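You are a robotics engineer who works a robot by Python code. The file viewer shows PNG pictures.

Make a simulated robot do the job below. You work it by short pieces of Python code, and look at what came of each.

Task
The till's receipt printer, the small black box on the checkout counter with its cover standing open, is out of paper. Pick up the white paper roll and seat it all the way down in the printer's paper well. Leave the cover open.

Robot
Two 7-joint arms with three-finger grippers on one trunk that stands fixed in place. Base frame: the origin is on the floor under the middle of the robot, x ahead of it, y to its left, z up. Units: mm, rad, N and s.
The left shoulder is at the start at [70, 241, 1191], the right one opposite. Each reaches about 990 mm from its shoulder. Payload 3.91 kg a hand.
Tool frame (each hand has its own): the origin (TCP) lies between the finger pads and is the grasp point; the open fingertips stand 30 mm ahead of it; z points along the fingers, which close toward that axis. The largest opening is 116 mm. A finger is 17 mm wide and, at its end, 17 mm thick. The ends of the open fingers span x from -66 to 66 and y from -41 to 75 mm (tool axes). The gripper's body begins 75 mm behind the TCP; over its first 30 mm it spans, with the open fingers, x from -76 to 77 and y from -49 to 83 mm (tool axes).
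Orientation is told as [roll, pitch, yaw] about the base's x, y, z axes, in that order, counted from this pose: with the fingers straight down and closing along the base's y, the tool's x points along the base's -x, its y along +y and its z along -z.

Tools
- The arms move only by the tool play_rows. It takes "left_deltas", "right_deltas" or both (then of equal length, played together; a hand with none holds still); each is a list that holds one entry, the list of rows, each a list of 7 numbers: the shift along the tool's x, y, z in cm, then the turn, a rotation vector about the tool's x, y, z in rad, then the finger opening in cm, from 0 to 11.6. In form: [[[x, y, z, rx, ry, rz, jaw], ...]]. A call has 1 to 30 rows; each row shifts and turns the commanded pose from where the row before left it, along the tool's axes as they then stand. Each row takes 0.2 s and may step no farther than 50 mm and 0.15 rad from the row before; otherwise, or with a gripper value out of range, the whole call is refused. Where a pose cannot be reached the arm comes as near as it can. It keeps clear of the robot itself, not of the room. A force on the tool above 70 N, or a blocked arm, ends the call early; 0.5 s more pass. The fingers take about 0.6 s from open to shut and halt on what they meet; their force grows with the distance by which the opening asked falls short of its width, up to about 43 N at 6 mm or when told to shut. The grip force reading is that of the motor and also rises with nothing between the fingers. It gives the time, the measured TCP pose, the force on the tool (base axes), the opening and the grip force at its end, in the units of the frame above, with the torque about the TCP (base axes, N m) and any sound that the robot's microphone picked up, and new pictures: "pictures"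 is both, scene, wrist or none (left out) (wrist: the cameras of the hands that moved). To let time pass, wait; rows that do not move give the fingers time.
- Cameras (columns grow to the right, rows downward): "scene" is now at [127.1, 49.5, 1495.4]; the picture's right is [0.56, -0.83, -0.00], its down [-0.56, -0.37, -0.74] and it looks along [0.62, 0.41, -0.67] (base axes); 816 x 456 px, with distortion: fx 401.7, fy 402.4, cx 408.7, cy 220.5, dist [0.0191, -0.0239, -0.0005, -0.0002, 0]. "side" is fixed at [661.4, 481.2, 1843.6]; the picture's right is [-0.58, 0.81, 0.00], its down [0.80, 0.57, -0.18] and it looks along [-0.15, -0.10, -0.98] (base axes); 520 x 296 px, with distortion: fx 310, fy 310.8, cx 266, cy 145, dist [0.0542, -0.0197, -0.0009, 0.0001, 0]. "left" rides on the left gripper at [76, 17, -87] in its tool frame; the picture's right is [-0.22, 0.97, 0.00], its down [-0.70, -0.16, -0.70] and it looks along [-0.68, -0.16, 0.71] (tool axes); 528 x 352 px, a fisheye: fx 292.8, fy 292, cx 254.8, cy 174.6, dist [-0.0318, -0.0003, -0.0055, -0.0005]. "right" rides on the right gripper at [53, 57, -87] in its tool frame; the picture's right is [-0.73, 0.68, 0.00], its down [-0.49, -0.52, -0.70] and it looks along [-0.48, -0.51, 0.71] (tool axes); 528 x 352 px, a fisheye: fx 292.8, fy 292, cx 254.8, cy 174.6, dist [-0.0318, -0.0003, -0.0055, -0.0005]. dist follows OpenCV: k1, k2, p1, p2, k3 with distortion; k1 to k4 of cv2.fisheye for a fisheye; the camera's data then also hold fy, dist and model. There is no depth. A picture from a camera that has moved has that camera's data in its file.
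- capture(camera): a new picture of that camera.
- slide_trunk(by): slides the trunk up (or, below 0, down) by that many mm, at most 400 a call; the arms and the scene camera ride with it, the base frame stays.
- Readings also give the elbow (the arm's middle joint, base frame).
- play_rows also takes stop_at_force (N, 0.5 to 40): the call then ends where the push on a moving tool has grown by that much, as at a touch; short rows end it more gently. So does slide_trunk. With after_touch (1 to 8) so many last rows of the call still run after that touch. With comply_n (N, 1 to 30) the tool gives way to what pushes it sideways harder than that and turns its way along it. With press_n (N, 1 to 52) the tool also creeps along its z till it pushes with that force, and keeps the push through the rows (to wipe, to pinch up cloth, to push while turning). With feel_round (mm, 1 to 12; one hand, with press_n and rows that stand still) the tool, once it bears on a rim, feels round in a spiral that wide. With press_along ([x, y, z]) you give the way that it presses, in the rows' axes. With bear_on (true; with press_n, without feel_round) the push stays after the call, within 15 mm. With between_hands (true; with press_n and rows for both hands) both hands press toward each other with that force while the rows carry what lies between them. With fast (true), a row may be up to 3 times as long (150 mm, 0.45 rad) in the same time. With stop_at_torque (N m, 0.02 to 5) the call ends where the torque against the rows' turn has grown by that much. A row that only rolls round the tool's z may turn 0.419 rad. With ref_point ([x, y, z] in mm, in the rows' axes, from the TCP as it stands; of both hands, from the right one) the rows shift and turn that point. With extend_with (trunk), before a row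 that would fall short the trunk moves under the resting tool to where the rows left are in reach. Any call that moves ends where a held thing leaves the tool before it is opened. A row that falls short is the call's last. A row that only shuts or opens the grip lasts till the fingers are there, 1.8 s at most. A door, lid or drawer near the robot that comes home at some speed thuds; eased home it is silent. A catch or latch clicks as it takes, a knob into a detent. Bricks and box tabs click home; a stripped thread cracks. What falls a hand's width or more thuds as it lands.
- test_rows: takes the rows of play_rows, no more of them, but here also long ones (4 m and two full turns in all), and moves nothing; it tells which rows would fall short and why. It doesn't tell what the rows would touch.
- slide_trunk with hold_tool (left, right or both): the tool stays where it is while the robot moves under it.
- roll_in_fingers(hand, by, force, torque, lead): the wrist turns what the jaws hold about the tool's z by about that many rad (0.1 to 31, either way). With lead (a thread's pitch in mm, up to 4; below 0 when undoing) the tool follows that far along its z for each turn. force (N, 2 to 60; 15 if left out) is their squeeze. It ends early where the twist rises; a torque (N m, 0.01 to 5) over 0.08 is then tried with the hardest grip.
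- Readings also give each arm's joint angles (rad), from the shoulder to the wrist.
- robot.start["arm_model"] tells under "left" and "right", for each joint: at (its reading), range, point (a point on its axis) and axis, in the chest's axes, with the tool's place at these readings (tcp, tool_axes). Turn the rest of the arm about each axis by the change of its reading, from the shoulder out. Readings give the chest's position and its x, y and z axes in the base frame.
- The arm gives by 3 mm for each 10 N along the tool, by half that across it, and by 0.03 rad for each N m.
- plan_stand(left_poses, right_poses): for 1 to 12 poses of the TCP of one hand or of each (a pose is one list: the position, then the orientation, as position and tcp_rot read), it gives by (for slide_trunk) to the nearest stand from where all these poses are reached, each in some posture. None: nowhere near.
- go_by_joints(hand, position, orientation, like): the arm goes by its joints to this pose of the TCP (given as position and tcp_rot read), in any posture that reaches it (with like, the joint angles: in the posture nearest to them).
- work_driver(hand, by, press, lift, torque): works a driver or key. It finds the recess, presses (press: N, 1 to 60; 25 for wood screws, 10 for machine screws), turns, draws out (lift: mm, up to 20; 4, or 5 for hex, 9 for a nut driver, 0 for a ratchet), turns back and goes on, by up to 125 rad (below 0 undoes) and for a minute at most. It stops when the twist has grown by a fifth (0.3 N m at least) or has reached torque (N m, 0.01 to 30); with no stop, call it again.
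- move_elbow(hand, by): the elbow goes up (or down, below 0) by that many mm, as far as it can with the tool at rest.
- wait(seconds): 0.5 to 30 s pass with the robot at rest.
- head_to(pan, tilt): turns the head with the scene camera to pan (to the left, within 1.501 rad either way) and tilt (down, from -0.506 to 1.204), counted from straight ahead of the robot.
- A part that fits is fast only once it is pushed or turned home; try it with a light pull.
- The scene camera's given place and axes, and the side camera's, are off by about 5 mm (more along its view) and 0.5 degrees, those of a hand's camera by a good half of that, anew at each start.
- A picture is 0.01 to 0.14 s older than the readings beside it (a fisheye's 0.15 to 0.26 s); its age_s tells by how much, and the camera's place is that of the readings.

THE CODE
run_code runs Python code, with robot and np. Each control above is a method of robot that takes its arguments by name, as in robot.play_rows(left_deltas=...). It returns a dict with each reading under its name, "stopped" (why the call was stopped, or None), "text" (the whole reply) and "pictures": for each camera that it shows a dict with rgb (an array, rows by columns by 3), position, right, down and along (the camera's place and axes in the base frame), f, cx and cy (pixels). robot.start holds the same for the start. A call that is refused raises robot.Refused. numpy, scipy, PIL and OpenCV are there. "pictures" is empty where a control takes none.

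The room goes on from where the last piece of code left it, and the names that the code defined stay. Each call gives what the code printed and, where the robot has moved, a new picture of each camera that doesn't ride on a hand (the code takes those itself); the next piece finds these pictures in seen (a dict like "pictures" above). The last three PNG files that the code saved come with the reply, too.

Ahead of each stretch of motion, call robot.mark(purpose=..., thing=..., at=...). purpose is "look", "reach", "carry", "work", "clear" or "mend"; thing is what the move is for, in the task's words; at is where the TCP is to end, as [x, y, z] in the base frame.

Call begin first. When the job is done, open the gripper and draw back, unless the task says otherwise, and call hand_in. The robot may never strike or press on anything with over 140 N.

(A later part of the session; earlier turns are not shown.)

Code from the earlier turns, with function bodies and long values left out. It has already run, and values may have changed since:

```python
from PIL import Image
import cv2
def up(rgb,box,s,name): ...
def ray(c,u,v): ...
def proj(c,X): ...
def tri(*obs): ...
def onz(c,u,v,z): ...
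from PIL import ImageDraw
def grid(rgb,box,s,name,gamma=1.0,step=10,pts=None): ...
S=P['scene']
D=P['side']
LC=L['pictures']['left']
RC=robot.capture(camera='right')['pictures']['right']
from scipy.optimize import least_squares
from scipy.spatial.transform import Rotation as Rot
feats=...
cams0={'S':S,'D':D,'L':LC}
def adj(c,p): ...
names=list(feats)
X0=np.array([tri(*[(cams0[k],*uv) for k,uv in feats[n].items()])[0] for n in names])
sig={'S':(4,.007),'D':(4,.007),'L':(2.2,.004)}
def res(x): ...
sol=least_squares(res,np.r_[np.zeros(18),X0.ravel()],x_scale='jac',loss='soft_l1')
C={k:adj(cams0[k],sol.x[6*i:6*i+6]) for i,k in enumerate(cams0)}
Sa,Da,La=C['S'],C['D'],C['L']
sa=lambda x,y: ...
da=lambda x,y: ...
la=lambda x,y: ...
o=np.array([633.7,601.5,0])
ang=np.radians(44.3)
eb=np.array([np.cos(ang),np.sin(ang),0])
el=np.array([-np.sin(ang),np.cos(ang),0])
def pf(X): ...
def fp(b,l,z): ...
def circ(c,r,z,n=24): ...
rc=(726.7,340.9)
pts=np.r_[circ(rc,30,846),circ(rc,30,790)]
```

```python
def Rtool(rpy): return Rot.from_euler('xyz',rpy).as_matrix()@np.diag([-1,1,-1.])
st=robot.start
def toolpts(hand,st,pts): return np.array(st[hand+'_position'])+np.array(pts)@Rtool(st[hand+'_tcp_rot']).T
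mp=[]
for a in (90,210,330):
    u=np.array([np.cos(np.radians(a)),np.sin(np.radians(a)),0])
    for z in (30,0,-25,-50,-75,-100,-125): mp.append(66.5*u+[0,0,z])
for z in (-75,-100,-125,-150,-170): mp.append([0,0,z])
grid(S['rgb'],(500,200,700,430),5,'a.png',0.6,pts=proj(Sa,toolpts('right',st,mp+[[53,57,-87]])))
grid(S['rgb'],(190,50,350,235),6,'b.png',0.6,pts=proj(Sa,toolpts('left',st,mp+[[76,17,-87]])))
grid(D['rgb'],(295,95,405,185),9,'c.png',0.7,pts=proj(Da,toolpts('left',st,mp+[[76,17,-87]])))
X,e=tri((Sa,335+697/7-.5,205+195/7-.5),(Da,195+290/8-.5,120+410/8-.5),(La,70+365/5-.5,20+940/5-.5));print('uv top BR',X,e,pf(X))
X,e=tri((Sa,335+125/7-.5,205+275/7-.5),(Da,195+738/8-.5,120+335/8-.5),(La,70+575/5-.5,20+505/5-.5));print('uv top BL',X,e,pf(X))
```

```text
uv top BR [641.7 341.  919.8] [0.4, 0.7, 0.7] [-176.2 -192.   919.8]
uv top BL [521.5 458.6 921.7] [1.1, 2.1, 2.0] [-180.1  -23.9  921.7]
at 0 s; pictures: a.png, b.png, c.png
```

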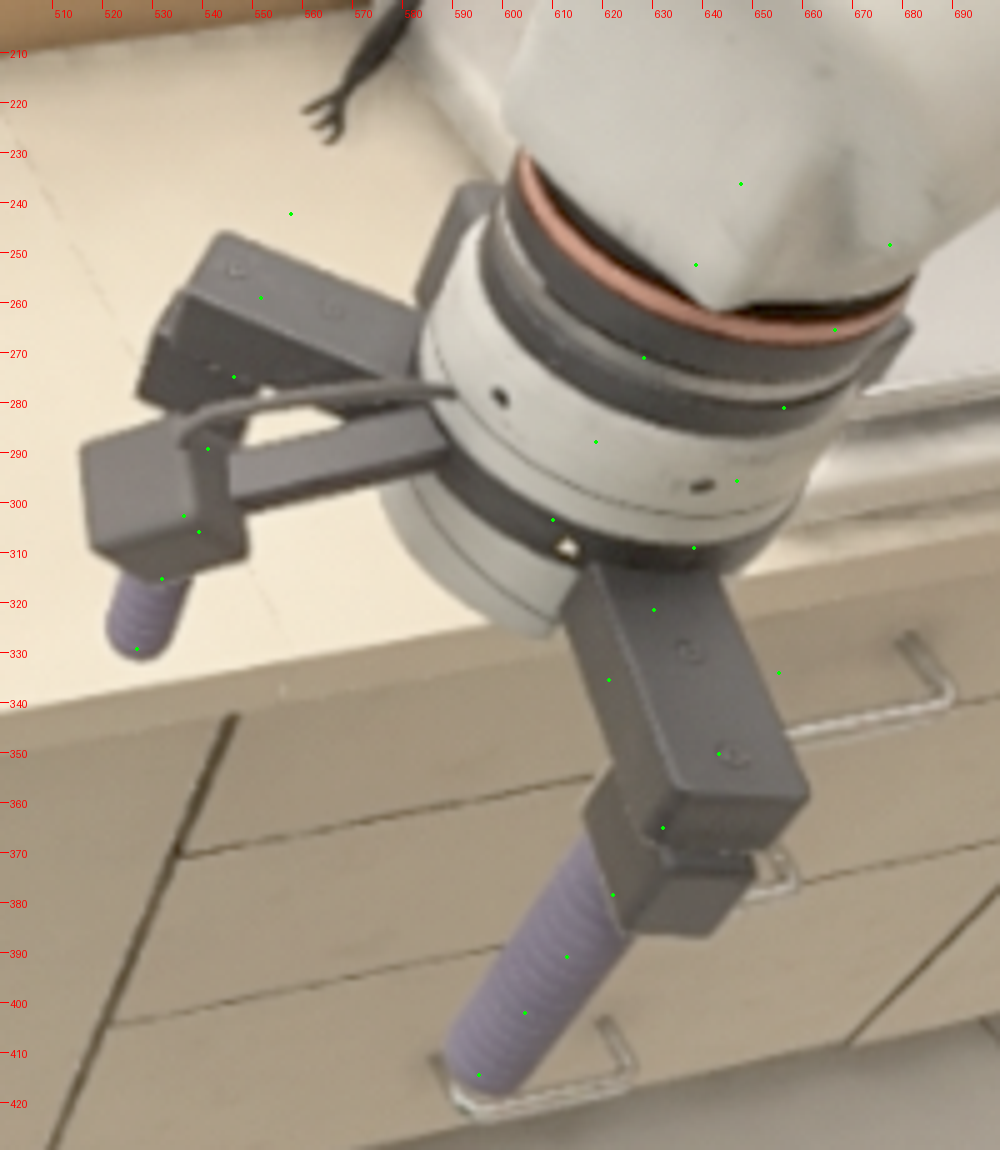

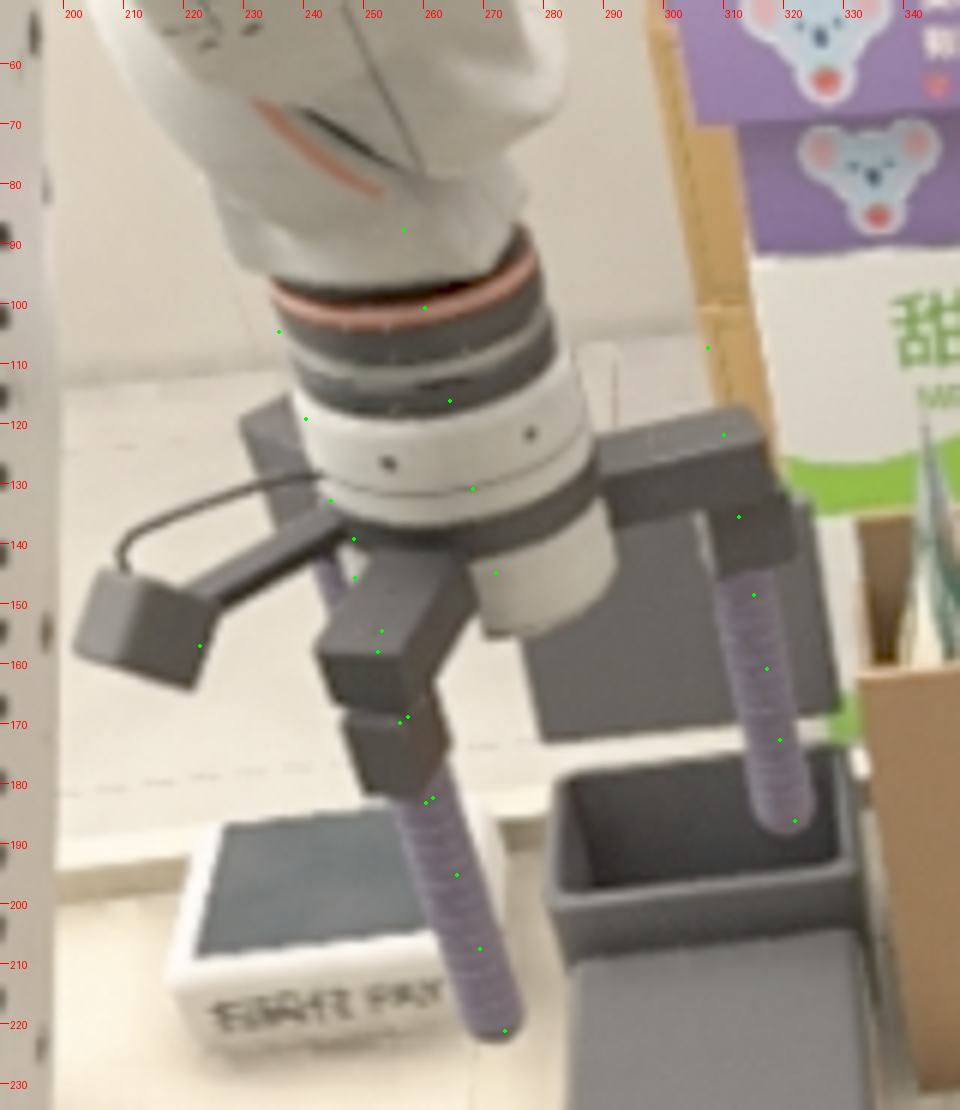

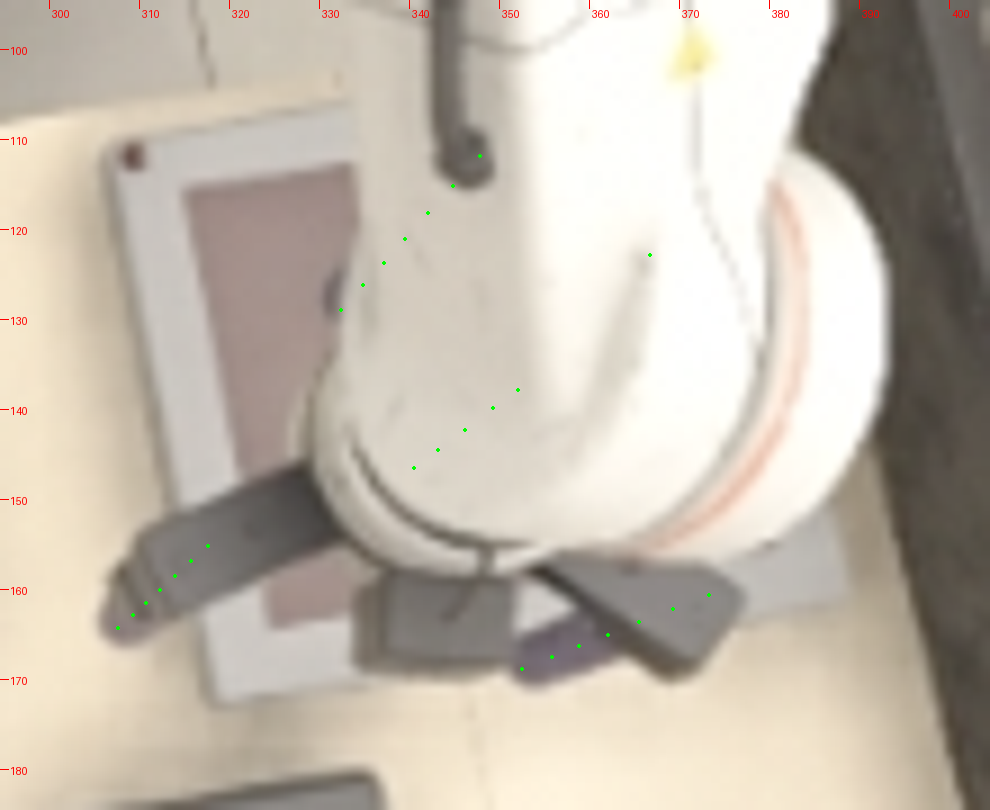

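```python
def avg(cam,n=8):
    ps=[robot.capture(camera=cam)['pictures'][cam] for _ in range(n)]
    d=dict(ps[-1]);d['rgb']=np.mean([p['rgb'].astype(np.float32) for p in ps],0);return d
pS,pD,pL=sol.x[:18].reshape(3,6)
Sa=adj(avg('scene'),pS);Da=adj(avg('side'),pD);La=adj(avg('left'),pL)
def rect(c,z,name=None,b=(20,180),l=(-15,165),s=5,gamma=0.55,extra=None):
    bs=np.arange(b[1],b[0],-1/s);ls=np.arange(l[1],l[0],-1/s)
    B,Lg=np.meshgrid(bs,ls,indexing='ij')
    X=o+B[...,None]*eb+Lg[...,None]*el+np.array([0,0,z])
    uv=proj(c,X.reshape(-1,3)).reshape(*B.shape,2).astype(np.float32)
    im=cv2.remap(c['rgb'].astype(np.float32),uv[...,0],uv[...,1],cv2.INTER_CUBIC)
    I=Image.fromarray((255*np.clip(im/255,0,1)**gamma).astype(np.uint8));d=ImageDraw.Draw(I)
    for bb in range(int(np.ceil(b[0]/10)*10),b[1],10):
        d.text((2,(b[1]-bb)*s-5),str(bb),fill='red')
        for ll in range(int(np.ceil(l[0]/10)*10),l[1],10):
            x,y=(l[1]-ll)*s,(b[1]-bb)*s;d.ellipse([x-1,y-1,x+1,y+1],fill='red')
    for ll in range(int(np.ceil(l[0]/10)*10),l[1],10): d.text(((l[1]-ll)*s-6,2),str(ll),fill='red')
    if name: I.save(name)
    return im
rect(Sa,873,'a.png');rect(Da,873,'b.png');rect(La,873,'c.png');
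```

```text
at 0 s; pictures: a.png, b.png, c.png
```

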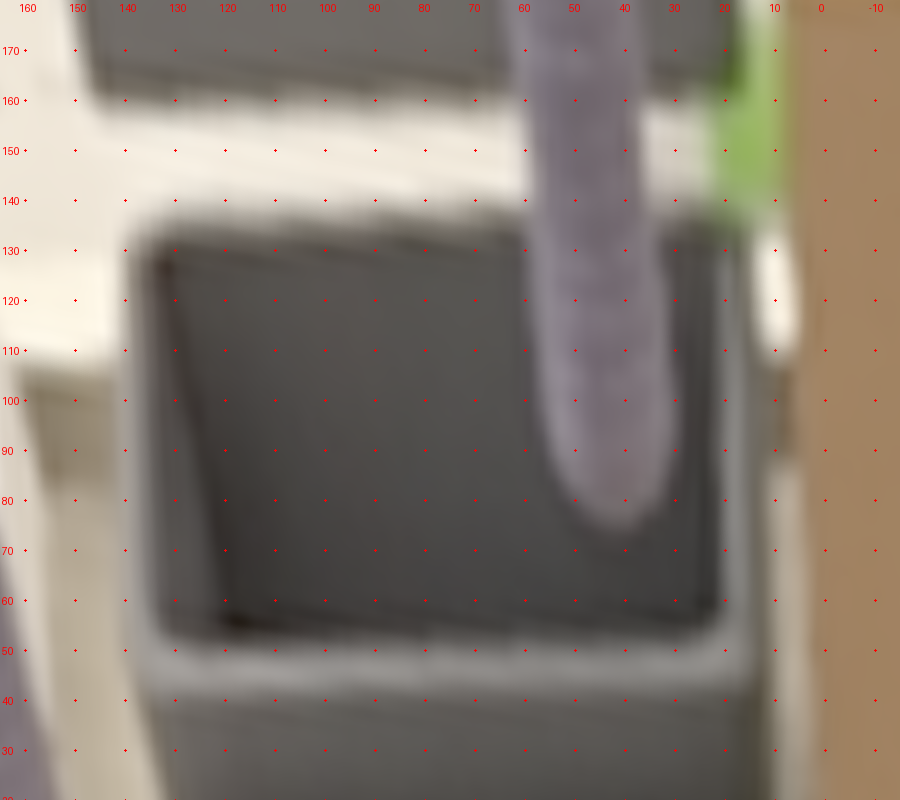

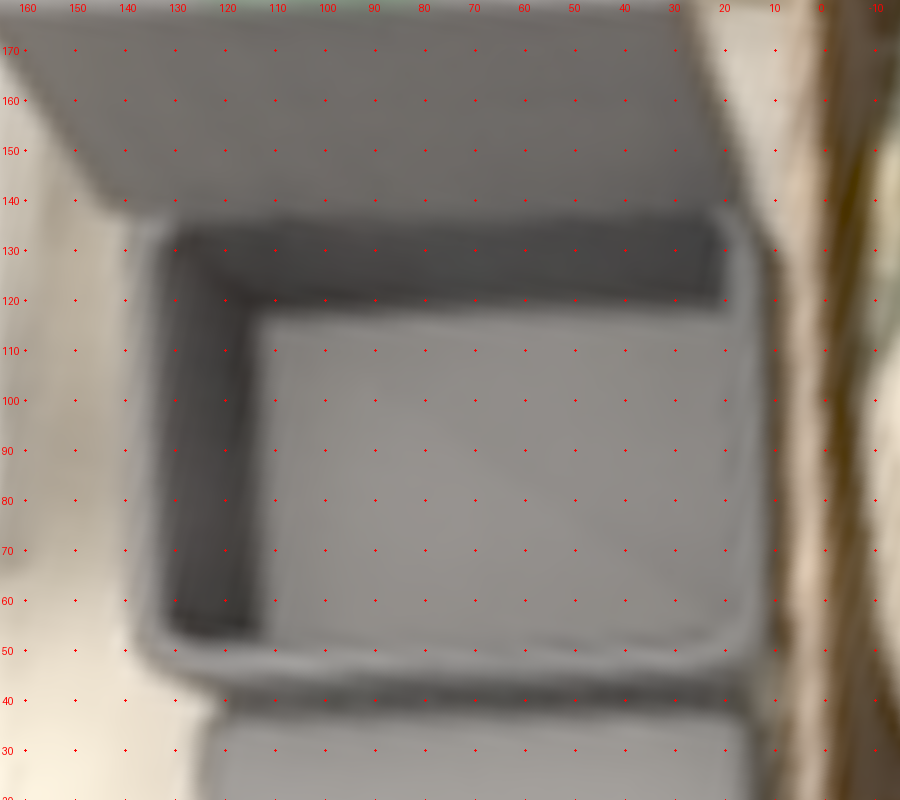

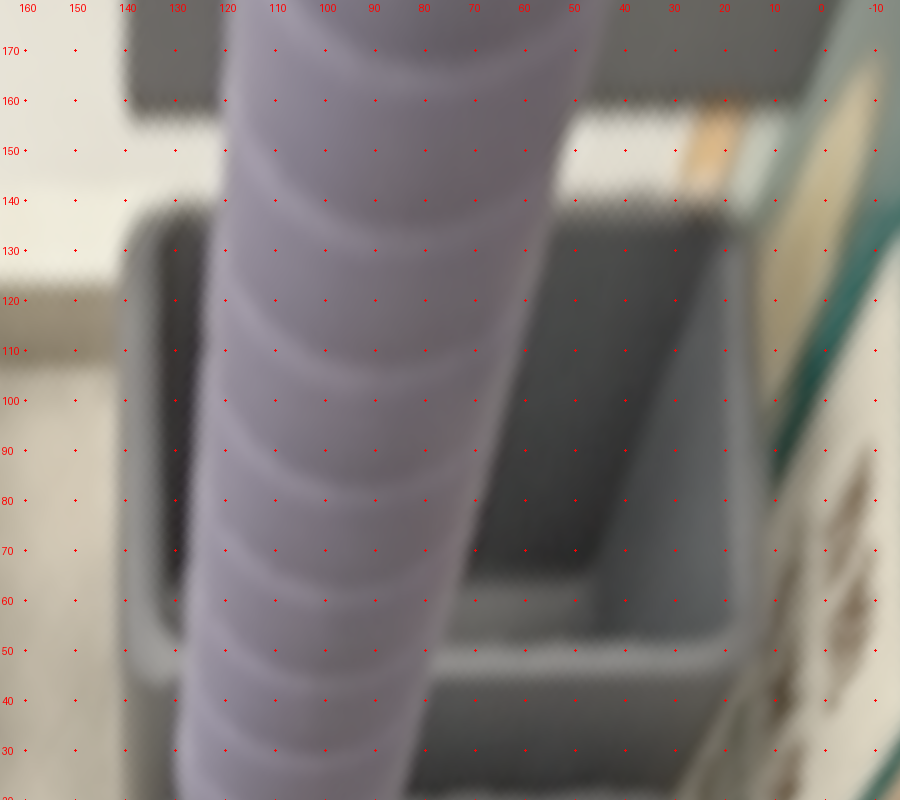

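```python
from scipy.spatial.transform import Slerp
cur=dict(robot.start)
def pose(): return np.array(cur['left_position'],float),Rtool(cur['left_tcp_rot'])
def rows_from(p0,R0,seq):
    rows=[];p,R=p0,R0
    for q,Q,j in seq:
        rows.append([*(R.T@(q-p)/10),*Rot.from_matrix(R.T@Q).as_rotvec(),j/10]);p,R=q,Q
    return [[float(round(x,5)) for x in r] for r in rows]
def bez(ctrl,n,R0,R1,j0,j1,ease=True,tr=1.0):
    from math import comb
    ctrl=np.array(ctrl,float);k=len(ctrl)-1;T=np.linspace(0,1,400)
    B=sum(comb(k,i)*(T**i*(1-T)**(k-i))[:,None]*ctrl[i] for i in range(k+1))
    s=np.r_[0,np.cumsum(np.linalg.norm(np.diff(B,axis=0),axis=1))];s/=s[-1]
    sl=Slerp([0,1],Rot.from_matrix([R0,R1]));out=[]
    for i in range(1,n+1):
        t=i/n;u=0.25*t+0.75*(3*t*t-2*t**3) if ease else t
        w=min(1,u/tr)
        out.append((np.array([np.interp(u,s,B[:,a]) for a in range(3)]),sl(w).as_matrix(),j0+(j1-j0)*w))
    return out
p0,R0=pose();Rg=Rtool([0,0,np.radians(-6)])
seq=bez([p0,[600,437,1060],[726.7,340.9,1040],[726.7,340.9,915]],14,R0,Rg,116,82,tr=0.7)
for q,_,j in seq: print(q.round(),pf(q),round(j))
rows1=rows_from(p0,R0,seq)
print(robot.test_rows(left_deltas=[rows1])['text'])
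Rw=Rtool([0,0,np.radians(14.3)])
full=[(np.array([726.7,340.9,859.]),Rg,82),(np.array([700,360,1080.]),Rg,82),(fp(100,78,1080),Rw,82),(fp(100,78,864),Rw,82)]
print(robot.test_rows(left_deltas=[rows_from(p0,R0,seq+full)])['text'])
```

```text
[ 467.  538. 1074.] [-163.8   70.4 1074.4] 115
[ 483.  526. 1073.] [-160.9   50.9 1072.6] 112
[ 504.  510. 1070.] [-156.9   24.7 1070. ] 109
[ 529.  490. 1067.] [-152.2   -6.7 1066.5] 105
[ 558.  469. 1062.] [-146.9  -42.  1061.8] 101
[ 588.  446. 1055.] [-141.2  -79.7 1055.4] 96
[ 619.  422. 1047.] [-135.4 -118.3 1046.5] 92
[ 650.  399. 1034.] [-129.8 -156.  1034.4] 87
[ 678.  378. 1018.] [-124.6 -190.5 1017.8] 82
[700. 361. 996.] [-120.3 -218.8  996.2] 82
[716. 349. 971.] [-117.5 -238.   971. ] 82
[724. 343. 946.] [-116.  -247.7  946.3] 82
[726. 341. 927.] [-115.5 -251.   926.8] 82
[727. 341. 915.] [-115.4 -251.5  915. ] 82
every row is in reach
every row is in reach
at 0 s; pictures: scene, side
```

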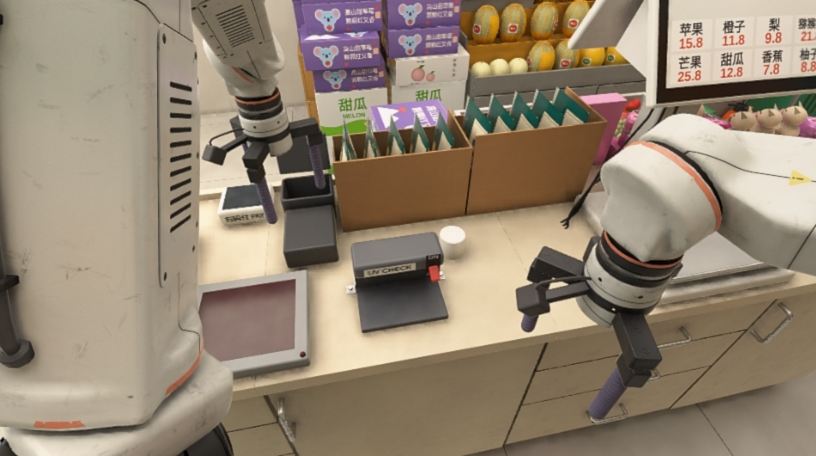

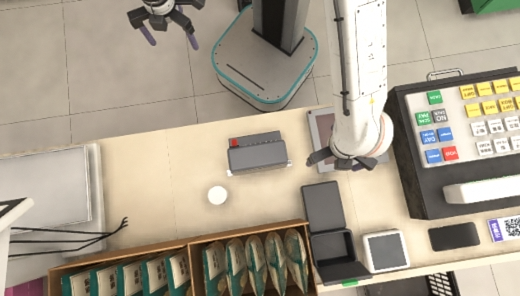

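```python
robot.mark(purpose='reach',thing='white paper roll',at=[726.7,340.9,859])
cur=robot.play_rows(left_deltas=[rows1],pictures='none')
print(cur['text'])
L1=avg('left',4)
pts=np.r_[circ(rc,30,846),circ(rc,30,792)]
grid(L1['rgb'],(0,0,528,352),2,'a.png',1,step=50,pts=proj(L1,pts))
S1=adj(avg('scene',4),pS)
grid(S1['rgb'],(380,100,540,280),6,'b.png',0.7)
```

```text
time: 4.0
left_position: [724.5, 340.2, 917.6]
left_tcp_rot: [0.001, 0.0, -0.103]
left_contact_force: [0.6, 0.3, 0.3]
left_torque: [-0.02, 0.03, 0.0]
left_width: 82.0
left_finger_force: 0.1
left_joint angles: [2.096, -0.059, -0.344, 1.223, 0.705, -1.103, -0.18]
left_elbow: [405.0, 232.9, 1351.7]
right_position: [434.5, 16.9, 1084.6]
right_tcp_rot: [-0.002, 0.002, 0.0]
right_contact_force: [0.6, -0.7, 0.3]
right_torque: [0.02, -0.01, -0.02]
right_width: 115.9
right_finger_force: 0.1
right_joint angles: [2.171, 0.417, 1.309, 2.023, 1.588, 1.614, -2.147]
right_elbow: [361.8, -365.2, 1383.6]
left joints allow a turn about the tool's z of: [3.665, -3.316]
trunk travel left (down, up): [-728.0, 112.0]
chest position: [6.5, 1.2, 1191.6]
chest axes: [[1.0, 0.0, -0.0044], [0.0, 1.0, -0.0004], [0.0044, 0.0004, 1.0]]
head pan, tilt: [0.588, 0.731]
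at 4 s; pictures: scene, side, a.png, b.png
```

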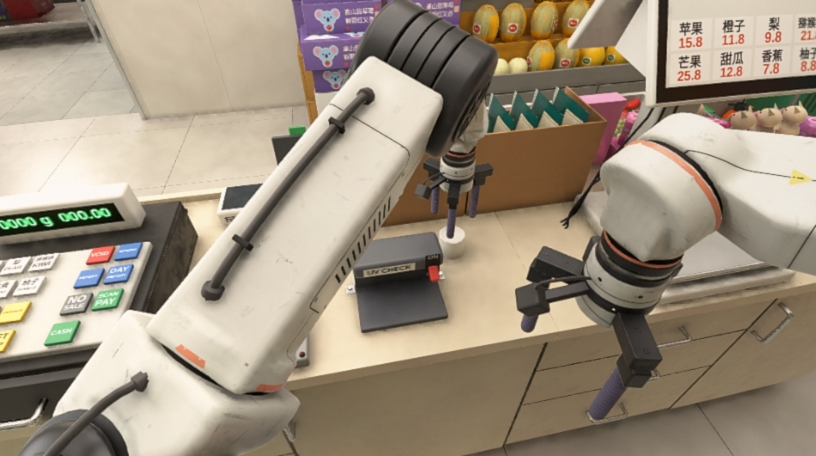

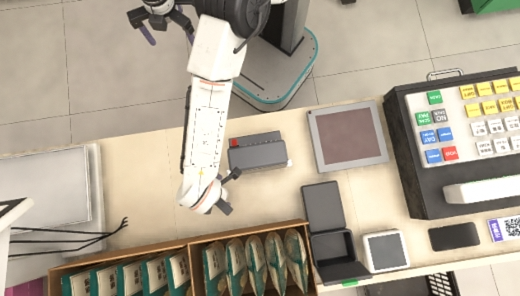

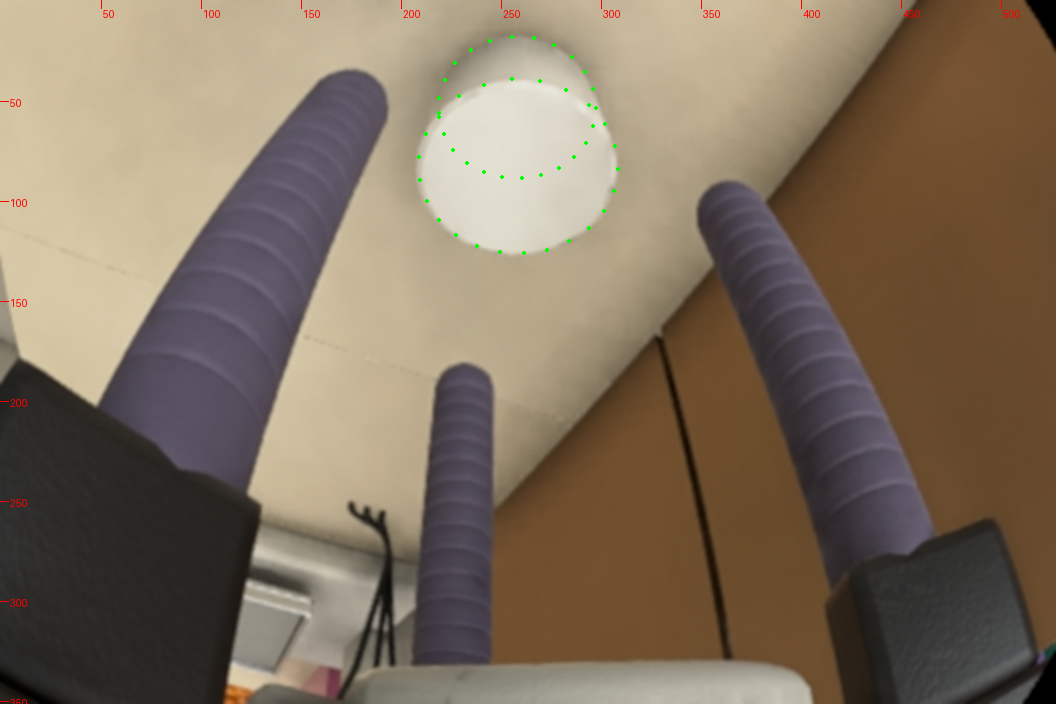

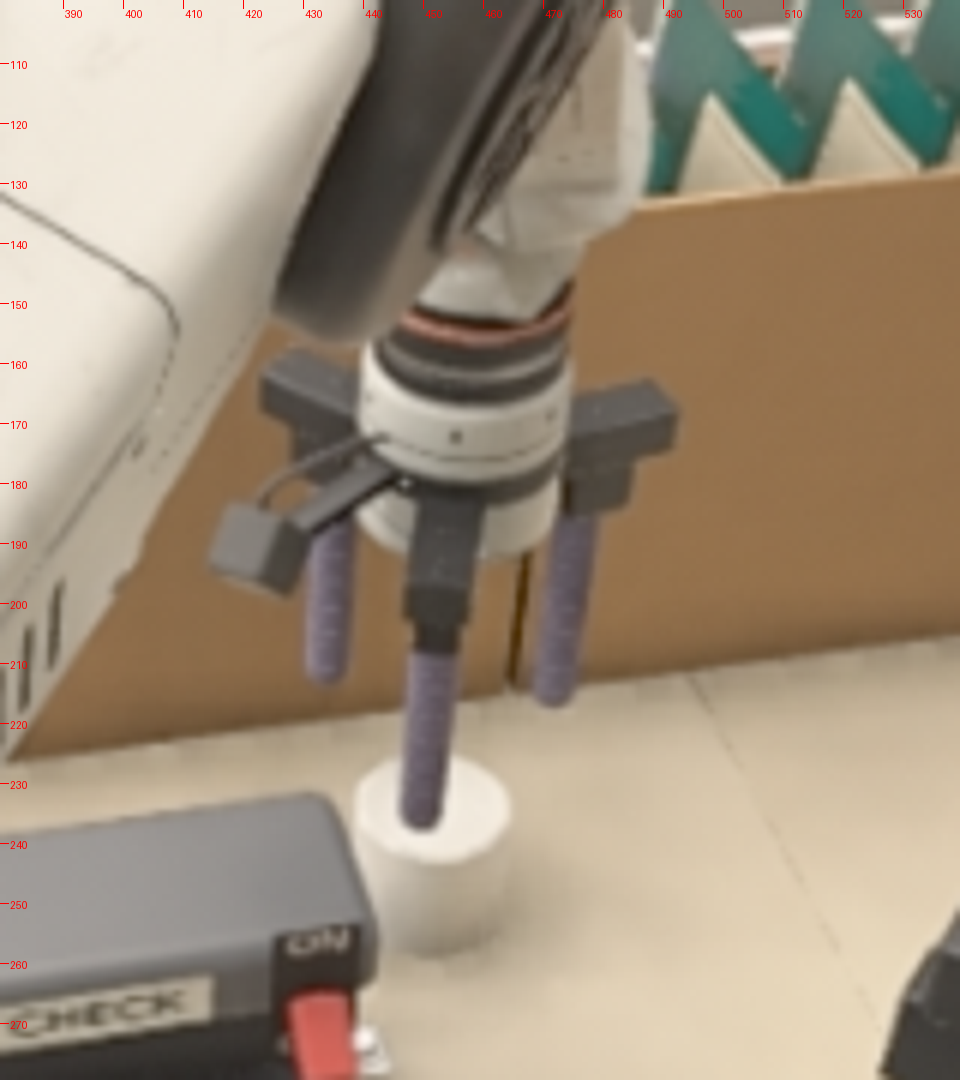

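```python
from scipy.ndimage import map_coordinates, gaussian_filter
def totool(c,st):
    p=np.array(st['left_position']);R=Rtool(st['left_tcp_rot']);d=dict(c)
    d['position']=R.T@(c['position']-p)
    for k in('right','down','along'): d[k]=R.T@c[k]
    return d
L0=dict(LC);L0['rgb']=La['rgb']
T0=totool(L0,robot.start);T1=totool(L1,cur)
for T in(T0,T1): print([T[k].round(4) for k in('position','right','down','along')])
def rays(c,uv):
    K=np.array([[c['f'],0,c['cx']],[0,c['fy'],c['cy']],[0,0,1.]])
    q=cv2.fisheye.undistortPoints(np.array(uv,float)[None],K,np.array(c['dist'],float))[0]
    d=q[:,:1]*c['right']+q[:,1:]*c['down']+c['along'];return d/np.linalg.norm(d,axis=1)[:,None]
def edge(img,uv,nrm,w=7):
    t=np.arange(-w,w+.01,.25);out=[];q=[]
    for p,n in zip(uv,nrm):
        P_=p+t[:,None]*n
        prof=np.stack([map_coordinates(img[...,k],[P_[:,1],P_[:,0]],order=1,mode='nearest') for k in range(3)],1)
        g=np.linalg.norm(gaussian_filter(prof,(3,0),order=(1,0)),axis=1);i=g.argmax()
        lo,hi=max(0,i-5),min(len(t),i+6);tt=(t[lo:hi]*g[lo:hi]**2).sum()/(g[lo:hi]**2).sum()
        out.append(p+tt*n);q.append(g[i])
    return np.array(out),np.array(q)
def fing_sil(c,w,a,r=8.5,tip=30):
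    u=np.array([np.cos(np.radians(a)),np.sin(np.radians(a)),0]);ctr=(w/2+8.5)*u
    v=c['position']-ctr;v[2]=0;d=np.linalg.norm(v);v/=d;s=np.cross([0,0,1],v);pts=[];ns=[]
    for sg in(1,-1):
        n=v*r/d+sg*s*np.sqrt(1-(r/d)**2)
        for z in np.arange(-48,tip-r,5): pts.append(ctr+[0,0,z]+r*n);ns.append(n)
    cc=ctr+[0,0,tip-r];v=c['position']-cc;d=np.linalg.norm(v);v/=d;e2=np.cross(v,s)
    for t in np.linspace(0,2*np.pi,24,endpoint=False):
        n=v*r/d+np.sqrt(1-(r/d)**2)*(np.cos(t)*s+np.sin(t)*e2)
        if n[2]>0: pts.append(cc+r*n);ns.append(n)
    pts=np.array(pts);ns=np.array(ns);uv=proj(c,pts);n2=proj(c,pts+.1*ns)-uv
    return uv,n2/np.linalg.norm(n2,axis=1)[:,None]
TN=dict(T1);TN['position']=np.array([76.,17.4,-87])
x=np.r_[np.zeros(6),8.5]
for it in range(3):
    E=[];c=adj(TN,x[:6])
    for T,w in((T0,116),(T1,82)):
        for a in(90,210,330):
            uv,n=fing_sil(c,w,a,x[6]);e,q=edge(T['rgb'],uv,n,12 if it==0 else 4)
            ok=(q>1.5)&(e[:,0]>3);E.append((w,a,e[ok]))
    def rs(x):
        c=adj(TN,x[:6]);r=[]
        for w,a,e in E:
            d=rays(c,e);u=np.array([np.cos(np.radians(a)),np.sin(np.radians(a)),0]);ctr=(w/2+8.5)*u-c['position']
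            t=(d[:,:2]@ctr[:2])/(d[:,:2]**2).sum(1);z=np.minimum(t*d[:,2],30-x[6]-c['position'][2])
            Q=np.c_[np.tile(ctr[:2],(len(d),1)),z]
            r+=list((np.linalg.norm(np.cross(Q,d),axis=1)-x[6])/np.linalg.norm(Q,axis=1)*292/.5)
        return np.r_[r,x[:3]/2.5,x[3:6]/.005]
    s_=least_squares(rs,x,loss='soft_l1',x_scale='jac');x=s_.x;print(x.round(4),np.median(abs(s_.fun)))
TC=adj(TN,x[:6])
def handcam(img,st):
    p=np.array(st['left_position']);R=Rtool(st['left_tcp_rot']);d=dict(TC);d['rgb']=img['rgb']
    d['position']=R@TC['position']+p
    for k in('right','down','along'): d[k]=R@TC[k]
    return d
# roll top in tool frame
H1=handcam(L1,cur)
uv=proj(L1,circ(rc,30,846,60));n=uv-uv.mean(0);n/=np.linalg.norm(n,axis=1)[:,None]
e,q=edge(L1['rgb'],uv,n,4)
for r_ in(29,29.5,30):
    def rr(y):
        d=rays(H1,e);X=H1['position']+d*((y[2]-H1['position'][2])/d[:,2])[:,None];return np.linalg.norm(X[:,:2]-y[:2],axis=1)-r_
    s2=least_squares(rr,[726,341,846],loss='soft_l1',f_scale=.3);print(r_,s2.x.round(1),np.std(s2.fun))
grid(L1['rgb'],(0,0,528,352),3,'a.png',1,step=50,pts=np.vstack([fing_sil(TC,82,a,x[6])[0] for a in(90,210,330)]+[e]))
```

```text
[array([ 77.3,  15.8, -86.6]), array([-0.2236,  0.9747,  0.0011]), array([-0.6973, -0.1592, -0.6988]), array([-0.681 , -0.157 ,  0.7153])]
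[array([ 75.9485,  17.0679, -86.783 ]), array([-0.2246,  0.9744,  0.0036]), array([-0.699 , -0.1586, -0.6974]), array([-0.6789, -0.1592,  0.7167])]
[-1.7569e+00 -2.5718e+00  8.5260e-01 -8.5000e-03 -8.1000e-03  1.7000e-03
  8.3917e+00] 0.4724456367116488
[-1.7890e+00 -2.6431e+00  8.7110e-01 -9.2000e-03 -8.1000e-03  1.8000e-03
  8.3781e+00] 0.42220079268521643
[-1.7840e+00 -2.6357e+00  8.7670e-01 -9.2000e-03 -8.1000e-03  1.8000e-03
  8.3809e+00] 0.4397910793907267
29 [727.1 340.  850.9] 0.32253738830660955
29.5 [728.4 339.6 848.2] 0.32812153250507414
30 [729.7 339.2 845.6] 0.333705937209956
at 4 s; pictures: a.png
```

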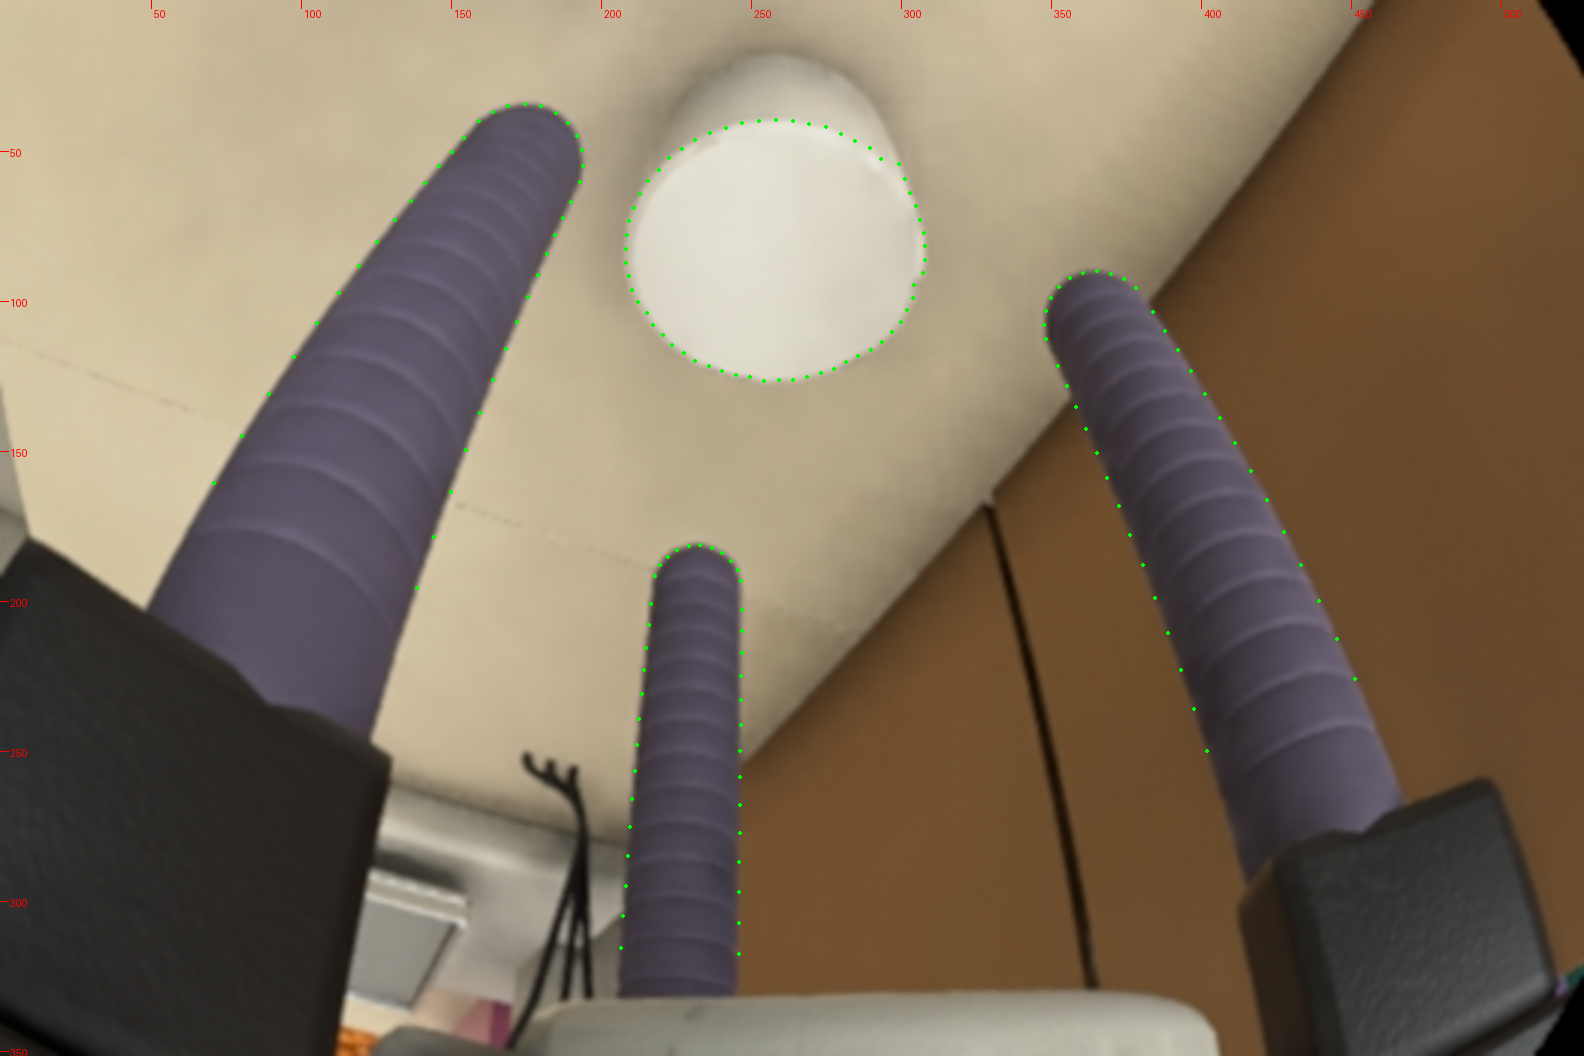

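```python
tiltv=np.array([-0.5,-0.866,0])
Rt=Rot.from_rotvec(np.radians(3)*tiltv).as_matrix()
p0,R0=pose()
tgt=np.array([727.3,339.3,861.0])
seq=bez([p0,[*tgt[:2],895],tgt],5,Rg,Rg@Rt,82,76,tr=0.7)
cur1=cur
cur=robot.play_rows(left_deltas=[rows_from(p0,Rg,seq)],pictures='none')
print(cur['text'])
L2=avg('left',4);H2=handcam(L2,cur);cur2=cur
def fit_top(H,c0,z0,rlist=(29,29.5,30),w=6,mask=None):
    uv=proj(H,circ(c0,29.7,z0,72));n=uv-uv.mean(0);n/=np.linalg.norm(n,axis=1)[:,None]
    e,q=edge(H['rgb'],uv,n,w)
    if mask is not None: e=e[mask(e)]
    for r_ in rlist:
        def rr(y):
            d=rays(H,e);X=H['position']+d*((y[2]-H['position'][2])/d[:,2])[:,None];return np.linalg.norm(X[:,:2]-y[:2],axis=1)-r_
        s2=least_squares(rr,[*c0,z0],loss='cauchy',f_scale=.2);print(r_,s2.x.round(1),np.median(abs(s2.fun)))
    return e
e2=fit_top(H2,(728.4,339.6),847)
grid(L2['rgb'],(0,0,528,352),2,'a.png',1,step=50,pts=e2)
```

```text
time: 5.3
left_position: [728.0, 338.3, 860.0]
left_tcp_rot: [0.023, -0.048, -0.105]
left_contact_force: [0.8, -0.4, -0.5]
left_torque: [-0.01, 0.05, 0.0]
left_width: 76.1
left_finger_force: 0.1
left_joint angles: [2.011, -0.077, -0.349, 1.239, 0.721, -0.935, -0.265]
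left_elbow: [415.4, 224.0, 1324.3]
right_position: [434.8, 17.2, 1084.4]
right_tcp_rot: [-0.002, 0.004, 0.0]
right_contact_force: [0.7, 0.8, -0.3]
right_torque: [0.0, -0.03, -0.01]
right_width: 115.9
right_finger_force: 0.1
right_joint angles: [2.169, 0.417, 1.309, 2.025, 1.587, 1.613, -2.145]
right_elbow: [368.3, -363.3, 1381.9]
left joints allow a turn about the tool's z of: [3.665, -3.316]
trunk travel left (down, up): [-728.0, 112.0]
chest position: [6.0, 1.5, 1191.3]
chest axes: [[1.0, 0.0, -0.0047], [0.0, 1.0, -0.0006], [0.0047, 0.0006, 1.0]]
head pan, tilt: [0.588, 0.731]
29 [730.2 339.1 842.7] 0.3031508675813601
29.5 [731.6 338.8 841. ] 0.3089144000497299
30 [733.  338.4 839.3] 0.317960468130309
at 5 s; pictures: scene, side, a.png
```

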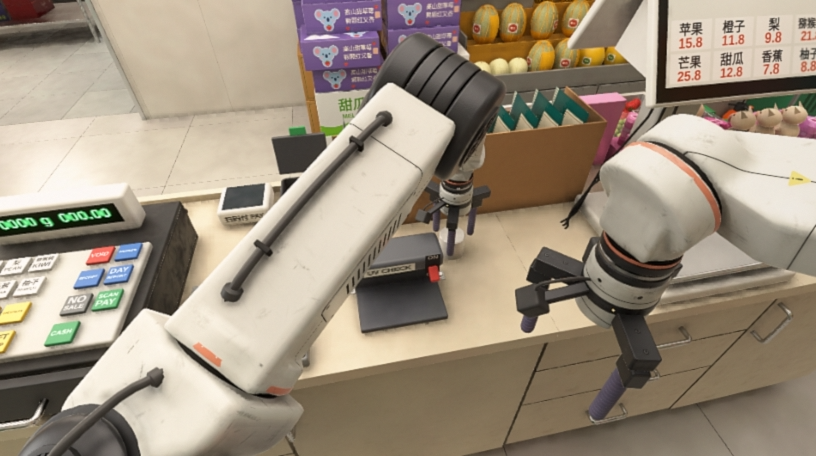

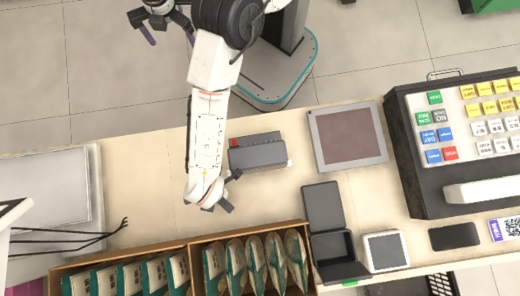

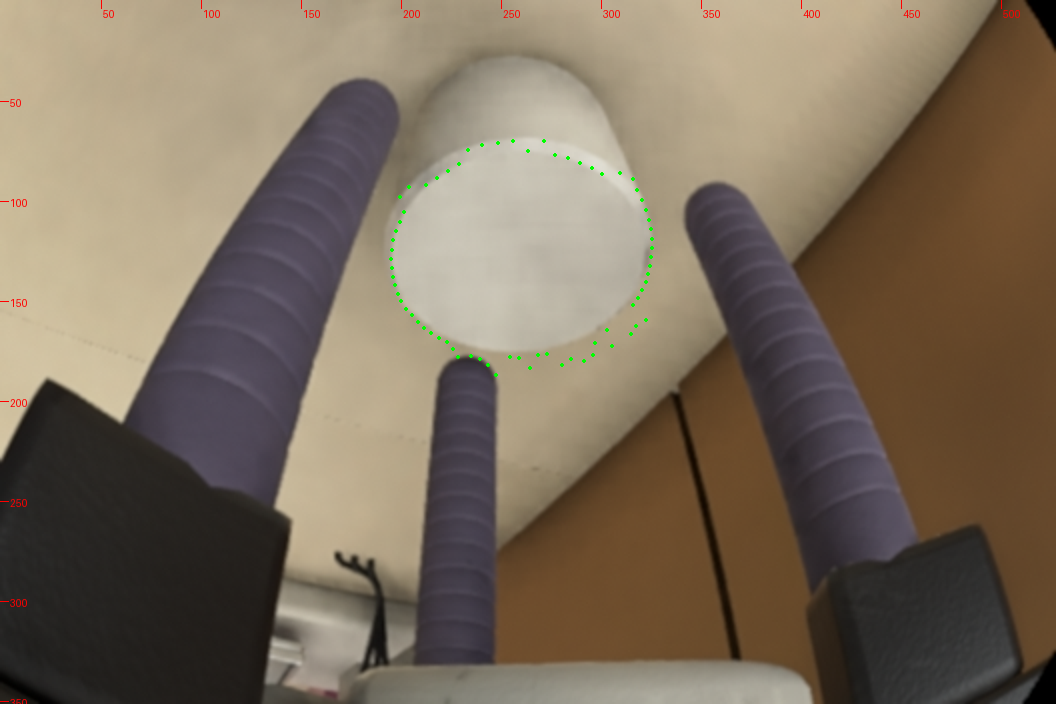

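```python
def stretch(rgb,lo,hi): return np.clip((rgb-lo)/(hi-lo),0,1)*255
grid(stretch(L2['rgb'],100,220),(175,15,345,195),6,'a.png',1,step=10)
grid(stretch(L1['rgb'],110,240),(190,5,330,140),7,'b.png',1,step=10)
S2=adj(avg('scene',6),pS)
grid(S2['rgb'],(415,175,495,270),11,'c.png',1,pts=proj(S2,toolpts('left',cur,[[46.5*np.cos(np.radians(a)),46.5*np.sin(np.radians(a)),21.5] for a in(90,210,330)])))
print(totool(L2,cur)['position'])
```

```text
[ 78.12883416  16.86130741 -86.58401461]
at 5 s; pictures: a.png, b.png, c.png
```

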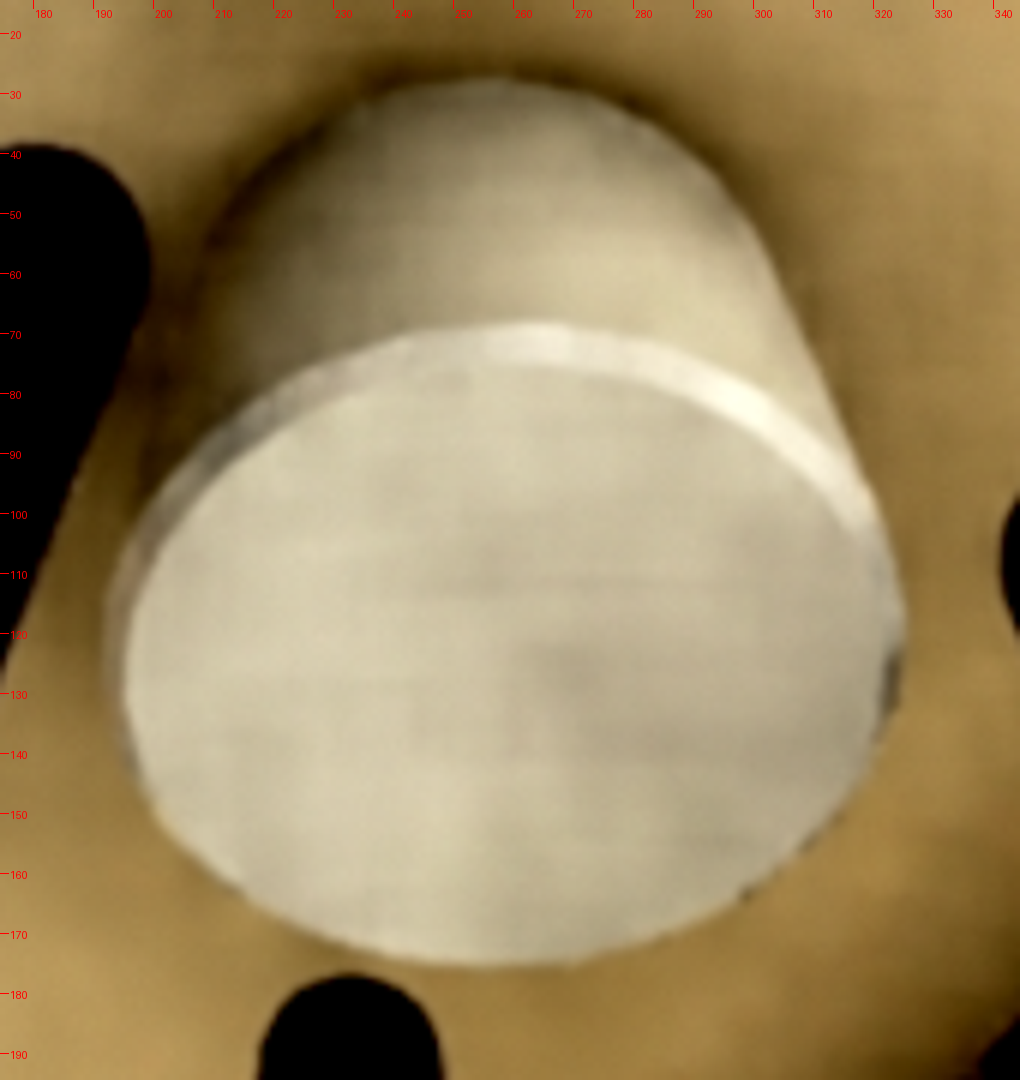

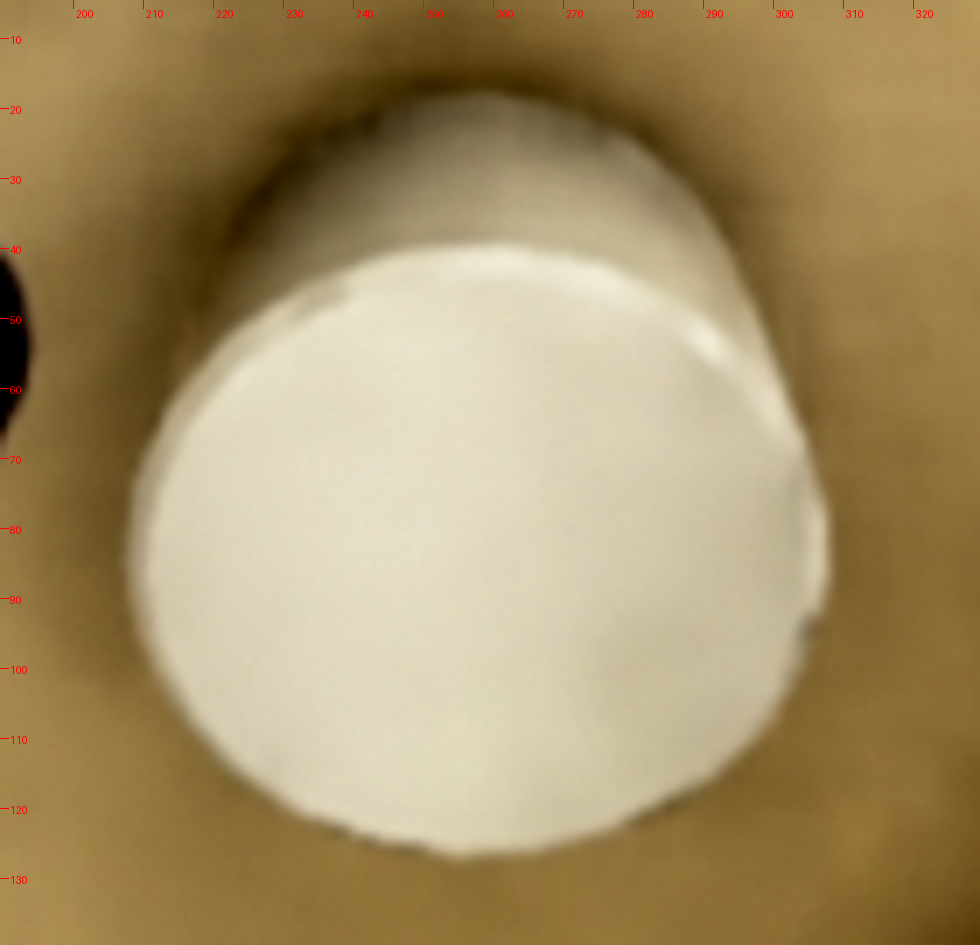

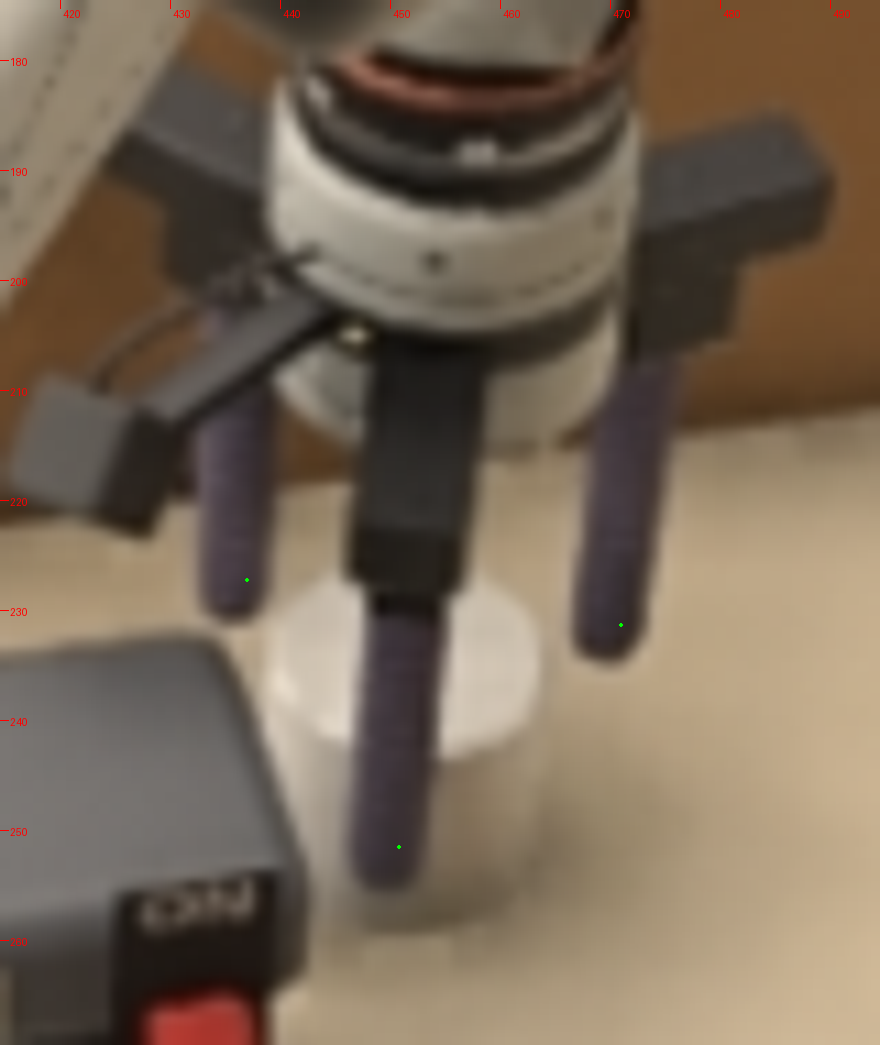

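```python
def px(pts,box,s): return np.array(pts,float)/s+np.array(box[:2])-.5
A={'top':px([(530,366),(640,380),(750,425),(830,490),(868,740),(800,850),(700,920),(590,960),(480,966),(340,943),(220,878),(155,812),(125,680),(160,545),(240,455),(350,395)],(175,15),6),
'out':px([(530,322),(650,337),(770,400),(860,480),(905,620),(400,337),(290,380),(180,470),(110,590)],(175,15),6),
'bot':px([(490,77),(600,100),(700,158),(380,95),(270,165)],(175,15),6)}
B={'top':px([(480,856),(340,828),(230,760),(160,650),(147,560),(175,440),(250,345),(340,297),(600,290),(700,352),(780,440),(810,560),(780,700),(660,810)],(190,5),7),
'out':px([(490,243),(610,260),(720,325),(800,430),(830,550),(380,255),(270,300),(170,405),(128,540)],(190,5),7),
'bot':px([(490,91),(600,122),(690,185),(380,105)],(190,5),7)}
def cres(H,e,c,z,r):
    d=rays(H,e);X=H['position']+d*((z-H['position'][2])/d[:,2])[:,None];return np.linalg.norm(X[:,:2]-c,axis=1)-r
def allres(H,A,y,r): return np.r_[cres(H,A['top'],y[:2],y[2],r-y[3]),cres(H,A['out'],y[:2],y[2]-y[4],r),cres(H,A['bot'],y[:2],y[5],r)]
for r_ in(29,30,31):
  for H,Q in((H1,B),(H2,A)):
    s2=least_squares(lambda y:allres(H,Q,y,r_),[728,339,846,2,2,792]);print(r_,s2.x.round(1),s2.fun.std().round(2))
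s2=least_squares(lambda y:np.r_[allres(H1,B,y,y[6]),allres(H2,A,y,y[6])],[728,339,846,2,2,792,30]);print(s2.x.round(1),s2.fun.std())
print(toolpts('left',cur,[[0,0,21.5]]))
```

```text
29 [726.4 340.1 854.8   1.7   2.7 800.5] 0.22
29 [726.7 339.5 845.8   1.7   2.3 792.7] 0.24
30 [729.  339.3 849.6   1.8   2.8 793.5] 0.23
30 [729.2 338.8 842.4   1.8   2.4 787.5] 0.25
31 [731.6 338.6 844.5   1.8   2.9 786.5] 0.24
31 [731.8 338.2 839.1   1.8   2.5 782.4] 0.25
[738.3 336.5 830.8   2.    2.7 769.2  33.6] 0.2947631657552778
[[729.0774735  338.68364234 838.53044319]]
at 5 s; pictures: none, as the robot has not moved
```

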